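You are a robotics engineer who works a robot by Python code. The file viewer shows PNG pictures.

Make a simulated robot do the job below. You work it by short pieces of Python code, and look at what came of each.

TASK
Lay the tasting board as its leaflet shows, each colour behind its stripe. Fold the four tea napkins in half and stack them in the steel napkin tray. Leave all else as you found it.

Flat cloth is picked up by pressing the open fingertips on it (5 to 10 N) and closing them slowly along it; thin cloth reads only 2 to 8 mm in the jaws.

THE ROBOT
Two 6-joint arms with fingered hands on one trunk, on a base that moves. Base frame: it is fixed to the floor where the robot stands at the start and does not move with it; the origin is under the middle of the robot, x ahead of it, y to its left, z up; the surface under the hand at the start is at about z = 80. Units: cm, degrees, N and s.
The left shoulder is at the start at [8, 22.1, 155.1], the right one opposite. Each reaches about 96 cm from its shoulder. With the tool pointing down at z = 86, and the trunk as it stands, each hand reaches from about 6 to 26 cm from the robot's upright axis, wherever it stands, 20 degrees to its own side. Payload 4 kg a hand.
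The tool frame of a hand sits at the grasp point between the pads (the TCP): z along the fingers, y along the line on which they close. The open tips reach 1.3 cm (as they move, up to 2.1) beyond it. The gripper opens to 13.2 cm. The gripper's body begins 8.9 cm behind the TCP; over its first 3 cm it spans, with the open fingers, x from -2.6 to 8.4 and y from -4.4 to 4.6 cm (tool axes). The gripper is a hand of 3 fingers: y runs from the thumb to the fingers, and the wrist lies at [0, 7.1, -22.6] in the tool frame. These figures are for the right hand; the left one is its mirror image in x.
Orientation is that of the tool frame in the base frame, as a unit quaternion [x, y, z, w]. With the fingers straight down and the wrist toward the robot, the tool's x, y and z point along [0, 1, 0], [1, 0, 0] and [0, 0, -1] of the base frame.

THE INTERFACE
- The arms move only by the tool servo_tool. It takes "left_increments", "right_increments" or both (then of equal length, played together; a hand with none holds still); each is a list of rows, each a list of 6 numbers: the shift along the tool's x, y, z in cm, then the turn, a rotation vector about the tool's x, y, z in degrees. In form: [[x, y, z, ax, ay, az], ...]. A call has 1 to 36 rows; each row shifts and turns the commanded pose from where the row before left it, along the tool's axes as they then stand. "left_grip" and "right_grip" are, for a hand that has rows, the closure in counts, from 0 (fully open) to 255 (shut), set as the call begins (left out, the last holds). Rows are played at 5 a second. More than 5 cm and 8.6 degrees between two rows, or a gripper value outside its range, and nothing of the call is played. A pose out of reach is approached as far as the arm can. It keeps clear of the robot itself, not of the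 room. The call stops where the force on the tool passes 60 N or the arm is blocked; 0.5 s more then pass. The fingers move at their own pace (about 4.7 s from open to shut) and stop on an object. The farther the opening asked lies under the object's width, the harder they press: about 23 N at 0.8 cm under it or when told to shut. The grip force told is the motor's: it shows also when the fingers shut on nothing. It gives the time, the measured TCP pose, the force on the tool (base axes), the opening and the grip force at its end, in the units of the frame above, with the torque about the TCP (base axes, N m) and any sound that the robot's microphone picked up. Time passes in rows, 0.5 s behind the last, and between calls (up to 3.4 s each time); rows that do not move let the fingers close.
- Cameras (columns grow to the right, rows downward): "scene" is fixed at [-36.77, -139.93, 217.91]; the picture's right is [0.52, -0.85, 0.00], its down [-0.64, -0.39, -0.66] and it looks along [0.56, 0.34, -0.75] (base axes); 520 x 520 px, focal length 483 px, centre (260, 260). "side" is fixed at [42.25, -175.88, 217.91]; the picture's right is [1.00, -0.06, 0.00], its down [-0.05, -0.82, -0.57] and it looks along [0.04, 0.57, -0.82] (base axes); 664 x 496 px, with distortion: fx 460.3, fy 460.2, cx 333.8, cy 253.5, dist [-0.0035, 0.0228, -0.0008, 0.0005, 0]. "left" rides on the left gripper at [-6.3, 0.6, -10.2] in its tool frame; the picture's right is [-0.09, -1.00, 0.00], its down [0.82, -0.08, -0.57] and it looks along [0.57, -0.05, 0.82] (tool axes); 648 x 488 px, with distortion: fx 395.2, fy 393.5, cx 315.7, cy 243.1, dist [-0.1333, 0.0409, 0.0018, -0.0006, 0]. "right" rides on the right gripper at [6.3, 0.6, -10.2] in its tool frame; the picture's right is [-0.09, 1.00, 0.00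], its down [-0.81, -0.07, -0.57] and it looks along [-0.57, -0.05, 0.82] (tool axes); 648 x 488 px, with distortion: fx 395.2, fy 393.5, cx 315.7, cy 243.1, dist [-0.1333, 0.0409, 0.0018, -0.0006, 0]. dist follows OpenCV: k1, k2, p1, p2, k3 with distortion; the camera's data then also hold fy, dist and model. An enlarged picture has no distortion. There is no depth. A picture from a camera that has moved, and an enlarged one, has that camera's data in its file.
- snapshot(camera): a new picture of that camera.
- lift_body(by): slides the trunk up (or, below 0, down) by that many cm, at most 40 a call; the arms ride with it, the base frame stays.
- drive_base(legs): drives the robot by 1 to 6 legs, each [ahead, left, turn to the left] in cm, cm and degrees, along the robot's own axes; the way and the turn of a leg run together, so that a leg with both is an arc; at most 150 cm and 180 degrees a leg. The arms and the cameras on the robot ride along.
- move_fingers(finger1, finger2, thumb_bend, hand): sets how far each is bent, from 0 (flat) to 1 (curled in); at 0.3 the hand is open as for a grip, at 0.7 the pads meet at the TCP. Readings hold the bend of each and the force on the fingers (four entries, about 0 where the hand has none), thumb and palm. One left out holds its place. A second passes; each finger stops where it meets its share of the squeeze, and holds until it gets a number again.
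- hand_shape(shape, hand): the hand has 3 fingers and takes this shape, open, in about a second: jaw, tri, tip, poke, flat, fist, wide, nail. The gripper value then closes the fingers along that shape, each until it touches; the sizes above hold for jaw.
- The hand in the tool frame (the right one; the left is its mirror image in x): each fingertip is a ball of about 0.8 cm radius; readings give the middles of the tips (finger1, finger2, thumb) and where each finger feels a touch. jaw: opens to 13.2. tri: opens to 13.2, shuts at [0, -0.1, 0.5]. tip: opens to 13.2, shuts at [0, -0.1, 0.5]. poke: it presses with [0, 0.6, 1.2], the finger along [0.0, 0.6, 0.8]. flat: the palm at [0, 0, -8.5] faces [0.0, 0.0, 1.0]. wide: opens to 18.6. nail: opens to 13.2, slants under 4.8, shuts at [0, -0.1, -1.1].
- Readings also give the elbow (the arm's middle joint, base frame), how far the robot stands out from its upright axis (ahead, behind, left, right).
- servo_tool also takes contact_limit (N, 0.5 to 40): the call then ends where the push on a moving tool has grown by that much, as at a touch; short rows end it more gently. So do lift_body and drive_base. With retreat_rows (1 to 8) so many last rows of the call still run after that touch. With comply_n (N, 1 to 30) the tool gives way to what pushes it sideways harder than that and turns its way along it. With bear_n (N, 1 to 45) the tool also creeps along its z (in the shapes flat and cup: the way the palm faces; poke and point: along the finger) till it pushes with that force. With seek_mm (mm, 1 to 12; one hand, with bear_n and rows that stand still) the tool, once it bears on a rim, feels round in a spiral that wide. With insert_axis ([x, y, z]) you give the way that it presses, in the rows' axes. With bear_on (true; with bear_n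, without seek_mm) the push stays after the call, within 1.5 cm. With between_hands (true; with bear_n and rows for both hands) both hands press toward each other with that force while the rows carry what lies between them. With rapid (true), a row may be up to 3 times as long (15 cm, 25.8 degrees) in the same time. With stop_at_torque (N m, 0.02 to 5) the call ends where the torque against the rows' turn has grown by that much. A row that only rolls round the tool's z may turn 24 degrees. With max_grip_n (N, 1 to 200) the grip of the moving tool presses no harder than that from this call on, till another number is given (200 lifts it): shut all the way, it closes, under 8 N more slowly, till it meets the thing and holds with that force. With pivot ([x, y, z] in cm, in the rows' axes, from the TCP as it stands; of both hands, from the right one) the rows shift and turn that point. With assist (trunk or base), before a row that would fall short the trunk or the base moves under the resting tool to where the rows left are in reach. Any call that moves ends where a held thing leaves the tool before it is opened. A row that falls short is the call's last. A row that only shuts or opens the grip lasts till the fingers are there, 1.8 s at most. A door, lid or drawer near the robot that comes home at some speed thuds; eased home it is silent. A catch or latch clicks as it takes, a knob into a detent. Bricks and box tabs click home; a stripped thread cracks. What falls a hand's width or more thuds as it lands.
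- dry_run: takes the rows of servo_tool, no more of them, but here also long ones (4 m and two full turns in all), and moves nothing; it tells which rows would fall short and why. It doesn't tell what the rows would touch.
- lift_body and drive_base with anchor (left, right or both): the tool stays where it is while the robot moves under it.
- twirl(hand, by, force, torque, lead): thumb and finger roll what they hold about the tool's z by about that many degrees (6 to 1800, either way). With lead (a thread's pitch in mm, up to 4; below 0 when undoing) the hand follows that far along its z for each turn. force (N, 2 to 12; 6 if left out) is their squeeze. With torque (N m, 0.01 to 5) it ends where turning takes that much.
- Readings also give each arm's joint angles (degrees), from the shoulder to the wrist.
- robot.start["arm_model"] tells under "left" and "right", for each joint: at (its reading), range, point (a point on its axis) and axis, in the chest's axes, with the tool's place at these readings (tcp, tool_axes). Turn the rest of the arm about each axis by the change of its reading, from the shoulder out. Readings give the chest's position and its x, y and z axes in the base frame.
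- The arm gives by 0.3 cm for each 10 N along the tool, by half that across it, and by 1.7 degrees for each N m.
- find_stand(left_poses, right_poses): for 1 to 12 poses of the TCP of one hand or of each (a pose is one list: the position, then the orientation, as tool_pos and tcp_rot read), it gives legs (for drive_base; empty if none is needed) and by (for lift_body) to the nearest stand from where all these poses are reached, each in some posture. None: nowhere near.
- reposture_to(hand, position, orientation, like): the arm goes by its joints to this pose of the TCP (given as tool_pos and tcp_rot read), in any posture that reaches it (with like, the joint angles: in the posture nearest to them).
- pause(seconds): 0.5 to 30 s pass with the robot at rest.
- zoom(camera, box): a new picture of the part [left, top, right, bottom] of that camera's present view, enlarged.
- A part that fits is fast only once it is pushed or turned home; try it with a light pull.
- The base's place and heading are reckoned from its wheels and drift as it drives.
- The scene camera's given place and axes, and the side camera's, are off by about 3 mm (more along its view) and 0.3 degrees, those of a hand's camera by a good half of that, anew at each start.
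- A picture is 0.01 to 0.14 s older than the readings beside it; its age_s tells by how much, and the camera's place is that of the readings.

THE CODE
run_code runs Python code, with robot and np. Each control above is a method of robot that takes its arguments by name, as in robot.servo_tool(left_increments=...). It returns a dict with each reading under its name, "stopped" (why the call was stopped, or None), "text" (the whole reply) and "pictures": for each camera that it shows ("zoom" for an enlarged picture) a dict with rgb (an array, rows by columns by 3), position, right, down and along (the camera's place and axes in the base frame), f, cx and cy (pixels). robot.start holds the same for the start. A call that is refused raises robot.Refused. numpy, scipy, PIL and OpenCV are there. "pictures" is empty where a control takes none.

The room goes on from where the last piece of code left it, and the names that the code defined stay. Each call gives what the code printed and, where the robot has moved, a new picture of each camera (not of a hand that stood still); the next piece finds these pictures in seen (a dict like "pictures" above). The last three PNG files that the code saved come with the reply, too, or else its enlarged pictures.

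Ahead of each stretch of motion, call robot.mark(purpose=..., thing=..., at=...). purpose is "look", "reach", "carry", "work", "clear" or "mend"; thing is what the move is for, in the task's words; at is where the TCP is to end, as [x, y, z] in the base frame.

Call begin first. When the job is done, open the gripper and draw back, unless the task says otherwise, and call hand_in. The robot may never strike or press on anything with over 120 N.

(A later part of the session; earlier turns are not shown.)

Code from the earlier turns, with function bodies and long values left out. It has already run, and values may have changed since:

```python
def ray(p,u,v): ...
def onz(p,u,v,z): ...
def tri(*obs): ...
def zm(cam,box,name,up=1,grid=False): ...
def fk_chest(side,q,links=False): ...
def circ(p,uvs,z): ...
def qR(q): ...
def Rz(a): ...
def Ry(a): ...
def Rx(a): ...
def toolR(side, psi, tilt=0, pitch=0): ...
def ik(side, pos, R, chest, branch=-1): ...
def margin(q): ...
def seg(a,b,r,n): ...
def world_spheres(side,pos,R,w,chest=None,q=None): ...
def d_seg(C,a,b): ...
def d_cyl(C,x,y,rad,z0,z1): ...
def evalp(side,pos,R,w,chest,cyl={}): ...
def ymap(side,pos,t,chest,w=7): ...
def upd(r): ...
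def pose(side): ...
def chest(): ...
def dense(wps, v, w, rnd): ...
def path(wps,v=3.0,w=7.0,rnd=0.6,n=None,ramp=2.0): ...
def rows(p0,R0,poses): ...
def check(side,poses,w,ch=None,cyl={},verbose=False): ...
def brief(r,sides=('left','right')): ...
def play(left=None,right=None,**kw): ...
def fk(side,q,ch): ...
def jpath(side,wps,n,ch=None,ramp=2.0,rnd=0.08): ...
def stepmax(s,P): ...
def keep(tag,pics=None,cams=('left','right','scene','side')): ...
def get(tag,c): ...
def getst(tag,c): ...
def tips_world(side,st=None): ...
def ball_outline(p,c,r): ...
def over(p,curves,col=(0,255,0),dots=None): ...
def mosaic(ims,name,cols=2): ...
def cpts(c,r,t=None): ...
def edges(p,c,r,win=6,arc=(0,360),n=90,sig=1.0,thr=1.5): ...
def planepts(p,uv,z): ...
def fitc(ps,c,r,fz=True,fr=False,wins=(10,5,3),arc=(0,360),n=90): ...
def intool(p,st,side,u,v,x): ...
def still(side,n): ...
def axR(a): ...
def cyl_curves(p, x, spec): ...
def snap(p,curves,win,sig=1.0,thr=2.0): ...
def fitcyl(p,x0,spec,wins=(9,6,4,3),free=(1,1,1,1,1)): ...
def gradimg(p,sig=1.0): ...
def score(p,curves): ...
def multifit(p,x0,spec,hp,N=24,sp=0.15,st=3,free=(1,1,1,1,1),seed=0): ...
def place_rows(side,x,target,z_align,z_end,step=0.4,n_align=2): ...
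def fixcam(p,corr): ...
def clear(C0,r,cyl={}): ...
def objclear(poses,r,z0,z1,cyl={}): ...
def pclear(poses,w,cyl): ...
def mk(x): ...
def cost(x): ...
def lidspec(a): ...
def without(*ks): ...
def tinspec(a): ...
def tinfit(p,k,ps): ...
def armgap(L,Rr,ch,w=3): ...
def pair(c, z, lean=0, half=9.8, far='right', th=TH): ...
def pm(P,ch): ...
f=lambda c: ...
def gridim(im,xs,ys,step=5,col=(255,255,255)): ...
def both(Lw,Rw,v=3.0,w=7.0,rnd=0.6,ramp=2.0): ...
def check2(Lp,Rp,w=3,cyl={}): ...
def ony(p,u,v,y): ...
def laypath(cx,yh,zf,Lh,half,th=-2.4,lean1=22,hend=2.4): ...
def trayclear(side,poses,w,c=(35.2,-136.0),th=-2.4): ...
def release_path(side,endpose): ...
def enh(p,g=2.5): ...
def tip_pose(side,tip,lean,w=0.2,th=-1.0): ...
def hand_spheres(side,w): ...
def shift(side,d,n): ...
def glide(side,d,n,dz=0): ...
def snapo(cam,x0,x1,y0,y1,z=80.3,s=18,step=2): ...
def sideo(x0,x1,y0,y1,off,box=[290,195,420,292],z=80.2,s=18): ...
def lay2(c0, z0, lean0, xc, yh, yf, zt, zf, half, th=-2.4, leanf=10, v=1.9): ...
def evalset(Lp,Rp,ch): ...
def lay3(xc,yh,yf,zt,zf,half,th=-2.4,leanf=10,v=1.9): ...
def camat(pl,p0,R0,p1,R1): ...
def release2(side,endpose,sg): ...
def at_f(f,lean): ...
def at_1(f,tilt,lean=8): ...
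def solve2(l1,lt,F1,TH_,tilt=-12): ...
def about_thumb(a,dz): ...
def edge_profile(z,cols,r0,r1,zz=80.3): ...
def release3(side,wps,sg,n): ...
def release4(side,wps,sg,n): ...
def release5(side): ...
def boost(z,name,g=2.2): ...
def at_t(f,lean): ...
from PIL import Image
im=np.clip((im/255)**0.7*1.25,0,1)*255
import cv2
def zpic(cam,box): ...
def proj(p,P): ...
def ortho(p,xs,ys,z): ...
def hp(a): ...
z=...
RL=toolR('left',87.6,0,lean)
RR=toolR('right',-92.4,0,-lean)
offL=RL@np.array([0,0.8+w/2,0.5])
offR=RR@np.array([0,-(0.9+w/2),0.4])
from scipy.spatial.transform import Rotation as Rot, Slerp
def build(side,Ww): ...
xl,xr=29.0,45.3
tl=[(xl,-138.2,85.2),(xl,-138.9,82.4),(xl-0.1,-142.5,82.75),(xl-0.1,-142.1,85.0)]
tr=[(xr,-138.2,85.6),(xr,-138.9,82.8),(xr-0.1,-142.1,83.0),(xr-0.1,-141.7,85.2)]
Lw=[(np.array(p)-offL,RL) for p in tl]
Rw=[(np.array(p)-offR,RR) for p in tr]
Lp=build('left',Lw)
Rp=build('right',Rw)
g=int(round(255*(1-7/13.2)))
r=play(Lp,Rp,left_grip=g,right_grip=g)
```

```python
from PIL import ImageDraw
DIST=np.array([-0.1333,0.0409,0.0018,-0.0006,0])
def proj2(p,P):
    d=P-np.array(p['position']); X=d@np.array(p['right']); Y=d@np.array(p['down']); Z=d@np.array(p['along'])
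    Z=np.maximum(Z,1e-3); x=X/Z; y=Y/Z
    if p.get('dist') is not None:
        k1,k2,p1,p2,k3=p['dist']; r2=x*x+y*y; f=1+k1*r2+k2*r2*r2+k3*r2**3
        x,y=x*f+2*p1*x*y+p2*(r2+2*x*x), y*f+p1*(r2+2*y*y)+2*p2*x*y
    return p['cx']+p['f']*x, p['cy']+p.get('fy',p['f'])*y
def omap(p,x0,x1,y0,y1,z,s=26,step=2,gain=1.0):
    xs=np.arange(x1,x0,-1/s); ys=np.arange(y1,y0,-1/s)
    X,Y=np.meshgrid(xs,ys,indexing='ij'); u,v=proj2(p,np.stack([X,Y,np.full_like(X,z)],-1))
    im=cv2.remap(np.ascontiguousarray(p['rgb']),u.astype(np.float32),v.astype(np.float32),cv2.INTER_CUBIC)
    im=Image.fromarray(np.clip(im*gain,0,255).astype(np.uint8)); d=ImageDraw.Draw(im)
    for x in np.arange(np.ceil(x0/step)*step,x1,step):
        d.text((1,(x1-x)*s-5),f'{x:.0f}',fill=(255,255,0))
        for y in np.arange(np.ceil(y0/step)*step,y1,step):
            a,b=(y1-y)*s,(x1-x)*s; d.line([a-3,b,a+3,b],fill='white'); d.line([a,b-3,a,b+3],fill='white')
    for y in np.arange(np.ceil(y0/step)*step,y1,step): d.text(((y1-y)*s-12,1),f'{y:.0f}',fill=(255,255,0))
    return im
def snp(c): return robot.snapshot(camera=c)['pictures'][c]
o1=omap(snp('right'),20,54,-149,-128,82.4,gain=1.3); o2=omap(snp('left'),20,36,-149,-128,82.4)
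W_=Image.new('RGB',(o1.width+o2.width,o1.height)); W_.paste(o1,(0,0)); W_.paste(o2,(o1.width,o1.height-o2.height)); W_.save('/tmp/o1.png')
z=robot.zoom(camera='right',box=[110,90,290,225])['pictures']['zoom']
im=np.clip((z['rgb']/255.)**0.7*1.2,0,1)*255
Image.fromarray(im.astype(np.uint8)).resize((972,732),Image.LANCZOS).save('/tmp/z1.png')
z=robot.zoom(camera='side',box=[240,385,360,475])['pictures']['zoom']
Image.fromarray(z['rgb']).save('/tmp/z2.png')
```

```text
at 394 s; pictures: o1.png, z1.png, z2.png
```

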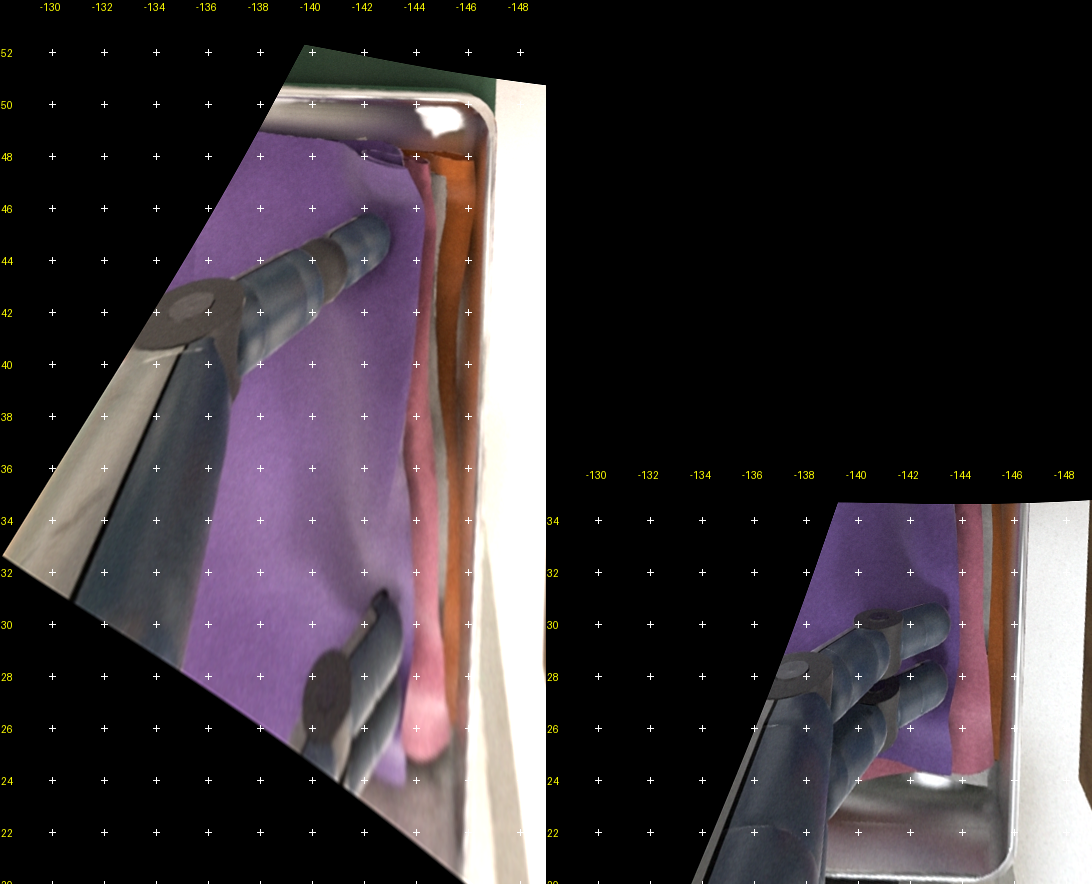

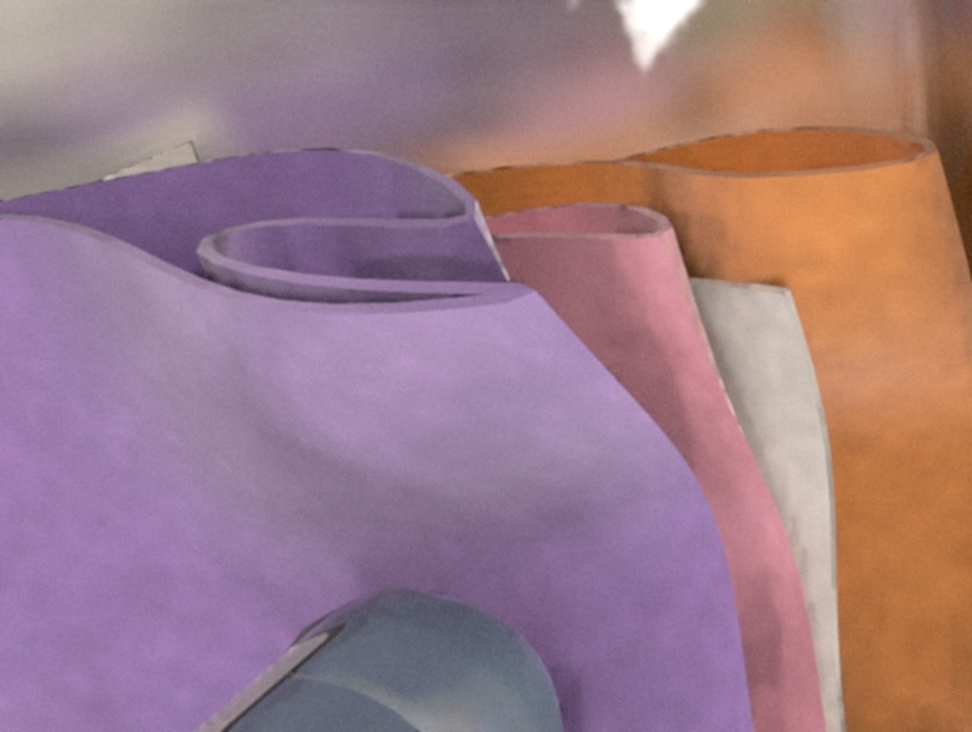

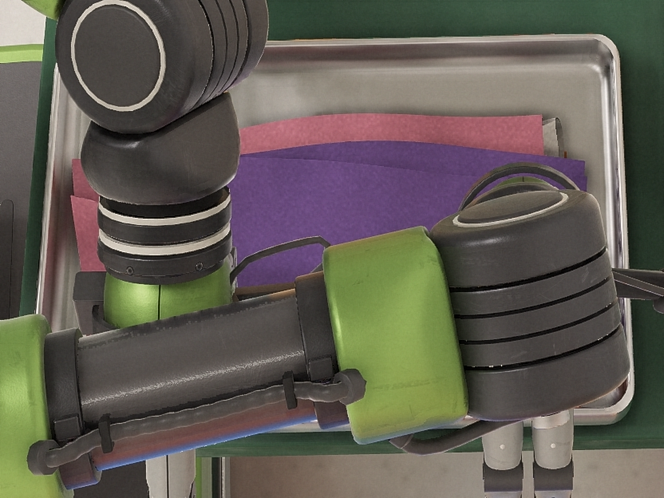

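```python
pL,RL0=pose('left'); pR,RR0=pose('right')
RL1=toolR('left',87.6,0,3); RR1=toolR('right',-92.4,0,-3)
def rise(p0,R0,p1,R1,n=11):
    sl=Slerp([0,1],Rot.from_matrix([R0,R1])); out=[]
    c1=p0+np.array([0,0,3.5]); c2=p0+(p1-p0)*np.array([0.4,0.4,0.75])
    for k in range(1,n+1):
        t=k/n; s=t*t*(3-2*t)*0.7+0.3*t
        p=(1-s)**3*p0+3*(1-s)**2*s*c1+3*(1-s)*s*s*c2+s**3*p1
        u=max(0,(s-0.2)/0.8)
        out.append((p,sl(u).as_matrix()))
    return out
Lp=rise(pL,RL0,np.array([25.5,-138.5,95.0]),RL1); Rp=rise(pR,RR0,np.array([43.5,-143.0,95.0]),RR1)
check2(Lp,Rp,w=7)
robot.mark(purpose='clear',thing='purple tea napkin',at=[43.5,-143.0,95.0])
r=play(Lp,Rp)
o1=omap(snp('right'),20,54,-149,-126,82.0,gain=1.3); o2=omap(snp('left'),20,36,-149,-126,82.0)
W_=Image.new('RGB',(o1.width+o2.width,o1.height)); W_.paste(o1,(0,0)); W_.paste(o2,(o1.width,o1.height-o2.height)); W_.save('/tmp/o1.png')
```

```text
left 11 rows; joint margin 28.0 at 10; clearance 21.6 (leaf) at 0; max dq 4
right 11 rows; joint margin 16.9 at 10; clearance 9.3 (leaf) at 0; max dq 2
arm gap 2.5 (np.float64(1.86), np.float64(1.85)) (np.float64(1.43), np.float64(1.83))
t 396.9 stopped: None
left [25.53, -138.51, 95.03] F [0.2, 0.3, 0.1] T [-0.04, 0.04, 0.01] w 6.85 g 0.1 q [-49.1, -14.1, 0.0, 119.5, 29.9, -74.0, 135.4]
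right [43.51, -142.97, 94.96] F [0.7, 0.1, -0.3] T [-0.01, 0.11, 0.03] w 6.94 g 0.0 q [-6.1, -2.6, 0.0, 109.8, 36.5, -98.3, 107.7]
chest [-0.69, -131.26, 149.08] [-0.85, -131.37, 1.2] []
at 397 s; pictures: scene, right, left, side, o1.png
```

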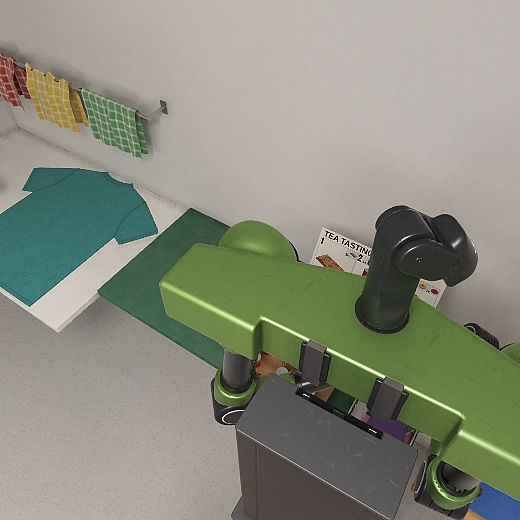

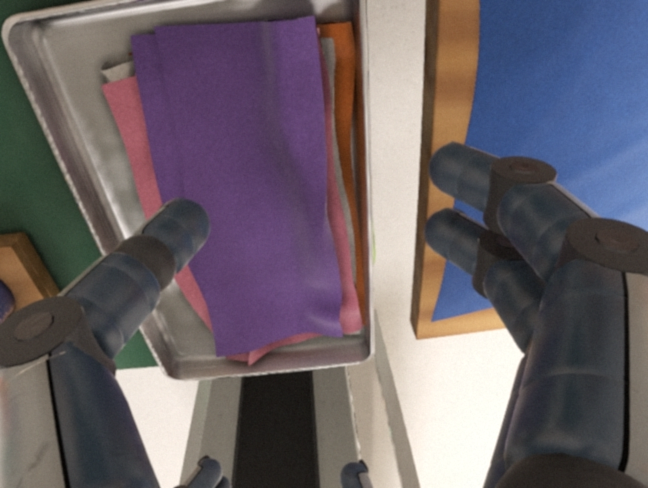

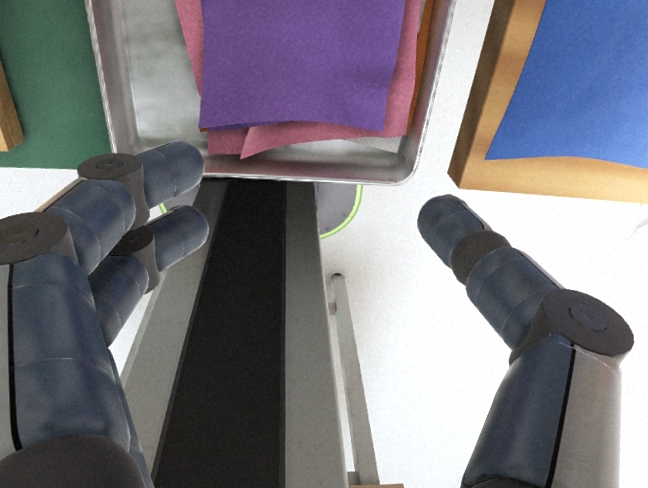

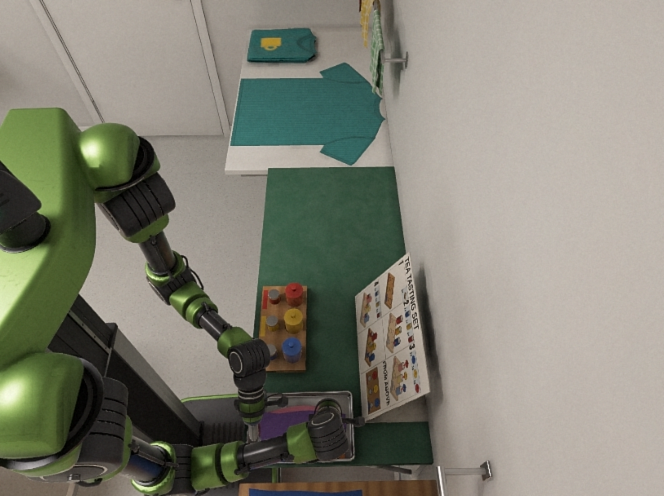

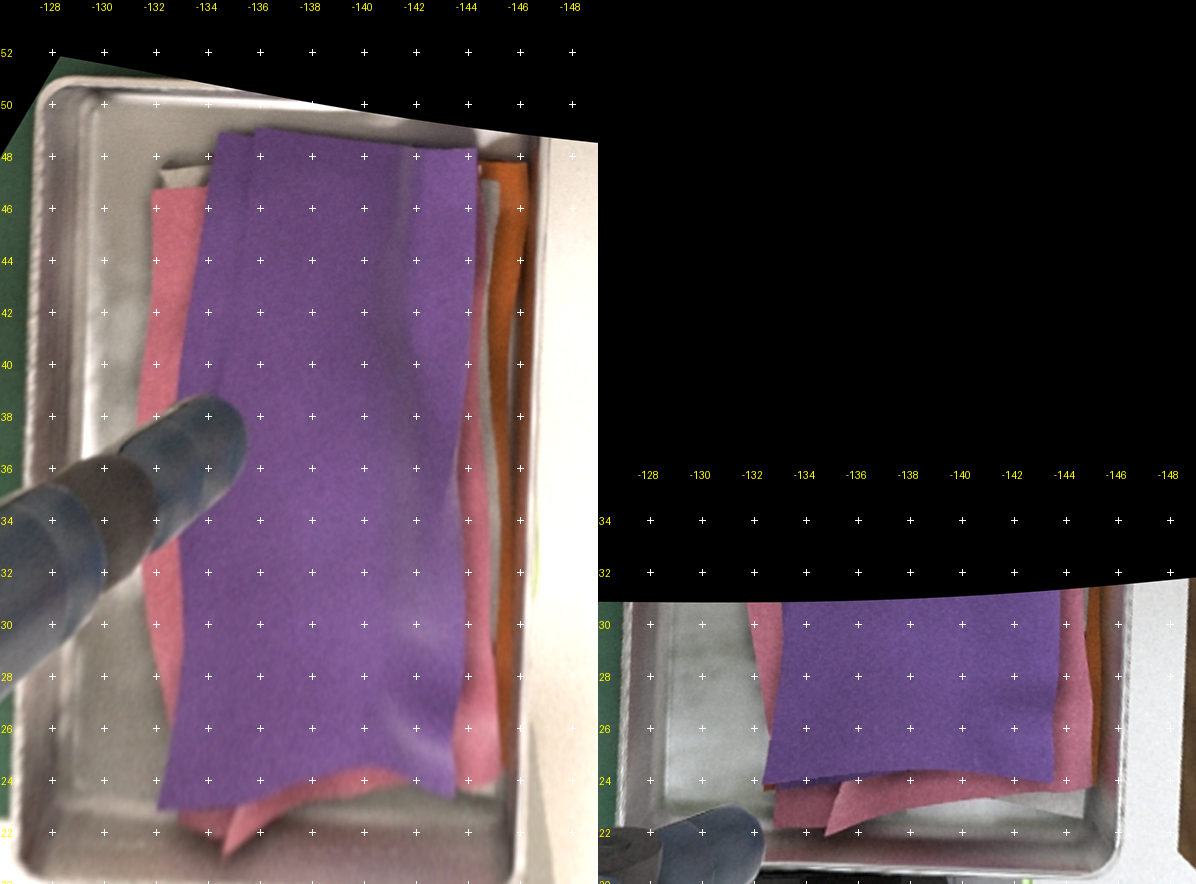

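```python
pL,RL0=pose('left'); pR,RR0=pose('right')
def glide(p0,R0,p1,R1,n=12):
    sl=Slerp([0,1],Rot.from_matrix([R0,R1])); out=[]
    c=p0+(p1-p0)*np.array([0.35,0.35,0.8])
    for k in range(1,n+1):
        t=k/n; s=t*t*(3-2*t)*0.7+0.3*t
        out.append(((1-s)**2*p0+2*s*(1-s)*c+s*s*p1,sl(s).as_matrix()))
    return out
Ry=lambda a: Rot.from_euler('y',a,degrees=True).as_matrix()
for pl_,pr_,a in [((24,-122,103),(27,-152,103),0),((25,-122,104),(28,-153,104),-15),((24,-120,104),(26,-155,104),-20)]:
    Lp=glide(pL,RL0,np.array(pl_,float),Ry(a)@RL0); Rp=glide(pR,RR0,np.array(pr_,float),Ry(a)@RR0)
    print(pl_,pr_,a, np.round(Lp[-1][1][:,2],2)); check2(Lp,Rp,w=13)
```

```text
(24, -122, 103) (27, -152, 103) 0 [-0.01 -0.05 -1.  ]
left 12 rows; joint margin 4.4 at 11; clearance 29.2 (leaf) at 0; max dq 4
right 12 rows; joint margin -3.4 at 11; clearance 14.9 (leaf) at 0; max dq 4
arm gap 5.6 (np.float64(2.09), np.float64(0.0)) (np.float64(2.33), np.float64(0.0))
(25, -122, 104) (28, -153, 104) -15 [ 0.25 -0.05 -0.97]
left 12 rows; joint margin -0.6 at 11; clearance 29.3 (leaf) at 0; max dq 4
right 12 rows; joint margin -0.0 at 11; clearance 14.9 (leaf) at 0; max dq 5
arm gap 5.6 (np.float64(2.12), np.float64(1.68)) (np.float64(2.33), np.float64(1.68))
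(24, -120, 104) (26, -155, 104) -20 [ 0.34 -0.05 -0.94]
left 12 rows; joint margin -2.4 at 11; clearance 29.3 (leaf) at 0; max dq 6
right 12 rows; joint margin -1.4 at 11; clearance 15.0 (leaf) at 0; max dq 7
arm gap 5.6 (np.float64(2.34), np.float64(2.23)) (np.float64(2.63), np.float64(2.23))
at 397 s; pictures: none, as the robot has not moved
```

```python
for pl_,pr_,a in [((28,-122,101),(35,-154,101),-8),((29,-120,101),(34,-155,100),-10),((30,-120,102),(36,-155,102),-14)]:
    Lp=glide(pL,RL0,np.array(pl_,float),Ry(a)@RL0); Rp=glide(pR,RR0,np.array(pr_,float),Ry(a)@RR0)
    print(pl_,pr_,a, np.round(Lp[-1][1][:,2],2)); check2(Lp,Rp,w=13)
```

```text
(28, -122, 101) (35, -154, 101) -8 [ 0.13 -0.05 -0.99]
left 12 rows; joint margin 8.4 at 11; clearance 29.1 (leaf) at 0; max dq 4
right 12 rows; joint margin 3.3 at 11; clearance 14.7 (leaf) at 0; max dq 3
arm gap 5.7 (np.float64(2.03), np.float64(0.89)) (np.float64(1.73), np.float64(0.89))
(29, -120, 101) (34, -155, 100) -10 [ 0.17 -0.05 -0.98]
left 12 rows; joint margin 8.4 at 11; clearance 29.1 (leaf) at 0; max dq 5
right 12 rows; joint margin 4.8 at 11; clearance 14.7 (leaf) at 0; max dq 3
arm gap 5.7 (np.float64(2.27), np.float64(1.12)) (np.float64(1.85), np.float64(1.12))
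(30, -120, 102) (36, -155, 102) -14 [ 0.24 -0.05 -0.97]
left 12 rows; joint margin 6.8 at 11; clearance 29.1 (leaf) at 0; max dq 5
right 12 rows; joint margin 5.7 at 11; clearance 14.7 (leaf) at 0; max dq 3
arm gap 5.7 (np.float64(2.31), np.float64(1.56)) (np.float64(1.79), np.float64(1.56))
at 397 s; pictures: none, as the robot has not moved
```

```python
Lp=glide(pL,RL0,np.array([27.0,-122.5,100.5]),Ry(-10)@RL0); Rp=glide(pR,RR0,np.array([35.5,-154.5,99.5]),Ry(-10)@RR0)
check2(Lp,Rp,w=13)
d=robot.dry_run(left_increments=rows(*pose('left'),Lp),right_increments=rows(*pose('right'),Rp))
print(d['text'][:80])
if 'every row is in reach' in d['text']:
    robot.mark(purpose='clear',thing='steel napkin tray',at=[35.5,-154.5,99.5])
    r=play(Lp,Rp,left_grip=0,right_grip=0)
    z=robot.zoom(camera='side',box=[240,375,370,475])['pictures']['zoom']; Image.fromarray(z['rgb']).resize((996,744),Image.LANCZOS).save('/tmp/z1.png')
    z=robot.zoom(camera='side',box=[245,250,435,420])['pictures']['zoom']; Image.fromarray(z['rgb']).resize((z['rgb'].shape[1]*3//2,z['rgb'].shape[0]*3//2),Image.LANCZOS).save('/tmp/z2.png')
```

```text
left 12 rows; joint margin 7.7 at 11; clearance 29.1 (leaf) at 0; max dq 4
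right 12 rows; joint margin 6.4 at 11; clearance 14.6 (leaf) at 0; max dq 3
arm gap 5.7 (np.float64(1.94), np.float64(1.12)) (np.float64(1.69), np.float64(1.12))
every row is in reach
left fingertips at the last pose, as now bent (base frame)
t 400.2 stopped: None
left [26.9, -122.53, 100.59] F [0.1, 0.6, 0.5] T [-0.07, 0.02, 0.01] w 13.14 g 0.1 q [-18.9, -31.2, 0.0, 140.1, 38.1, -86.9, 107.2]
right [35.42, -154.48, 99.49] F [0.3, -0.3, -0.1] T [0.04, 0.01, 0.05] w 13.14 g 0.0 q [17.8, -18.6, 0.0, 131.3, 40.9, -108.6, 87.2]
chest [-0.78, -131.25, 149.08] [-0.85, -131.37, 1.2] []
at 400 s; pictures: scene, right, left, side, z1.png, z2.png
```

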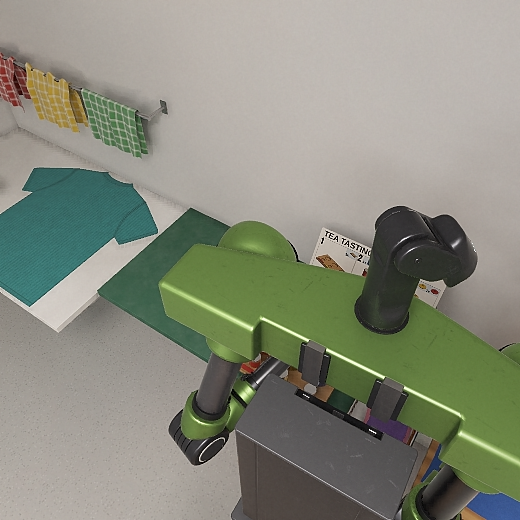

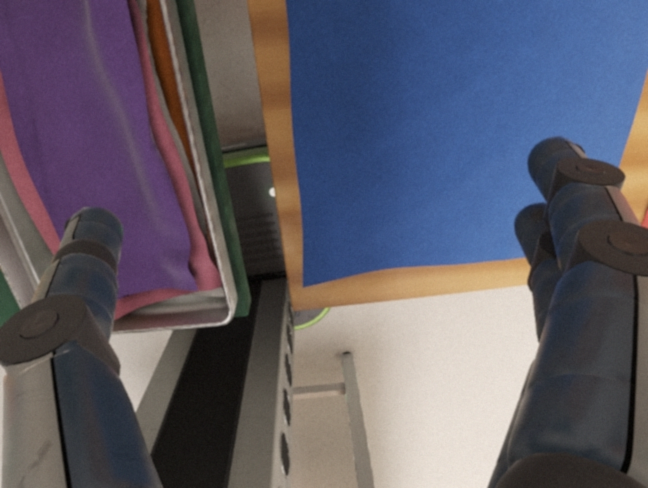

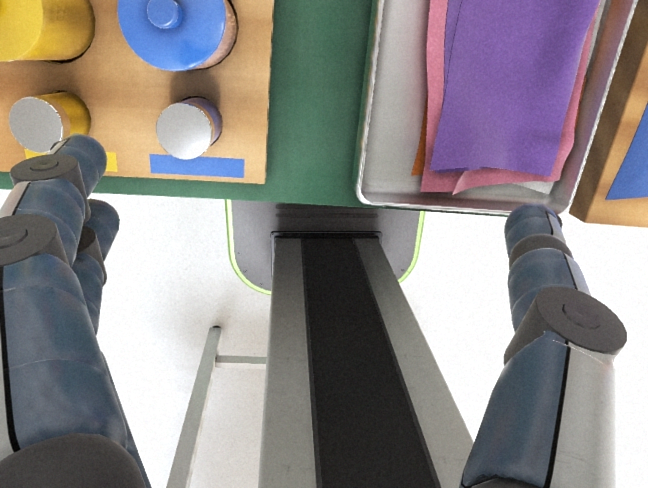

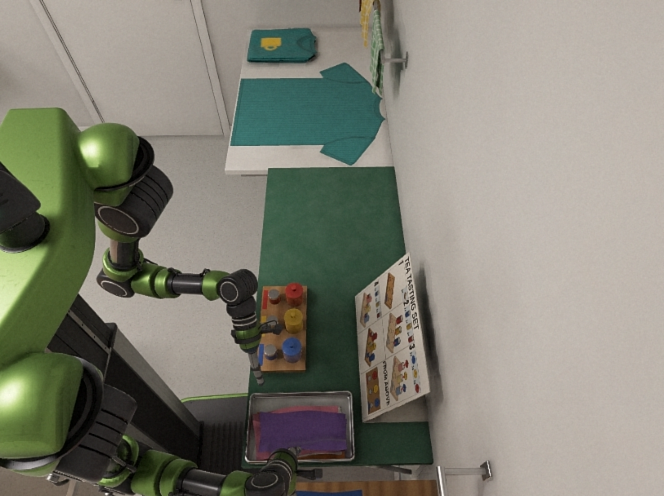

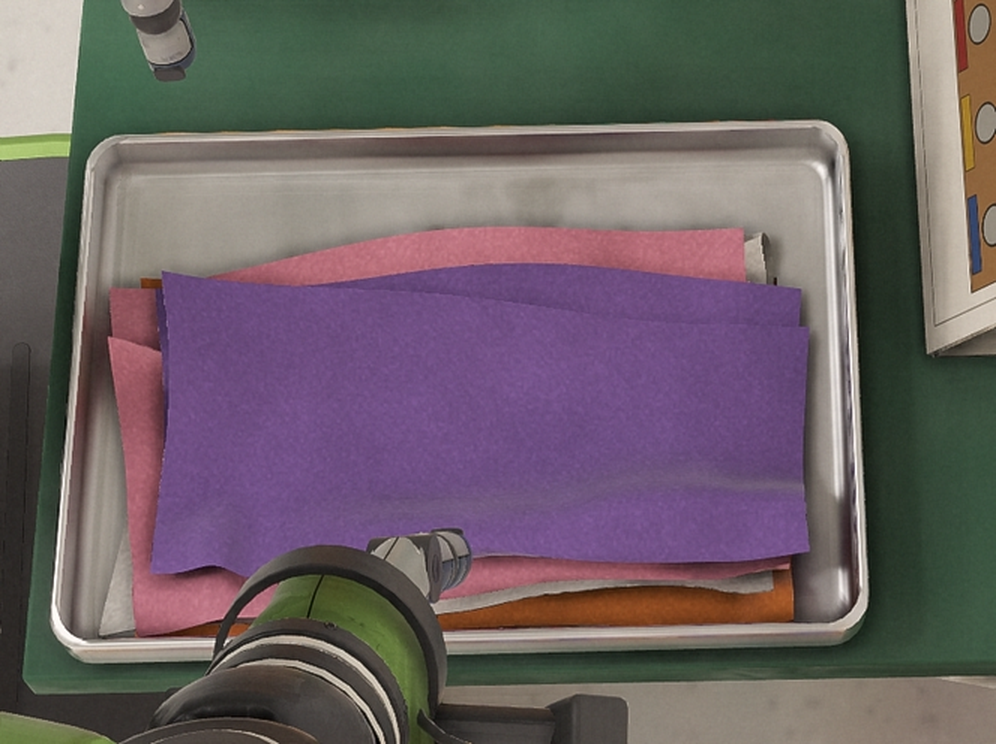

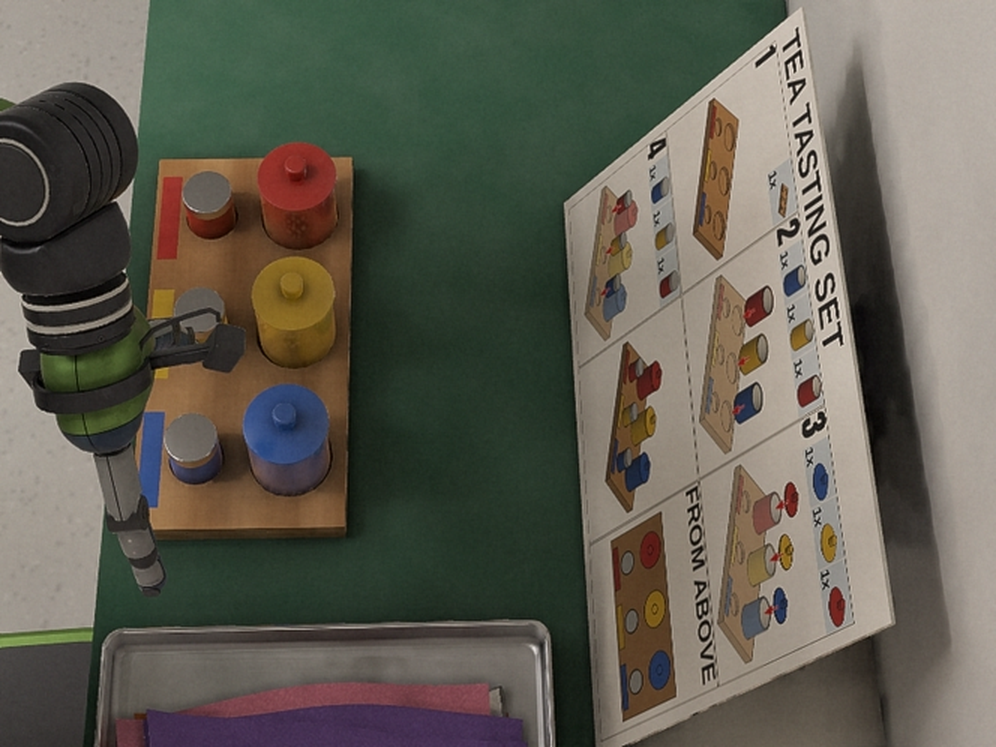

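Request:
hand_in()

```text
Handed in.
```

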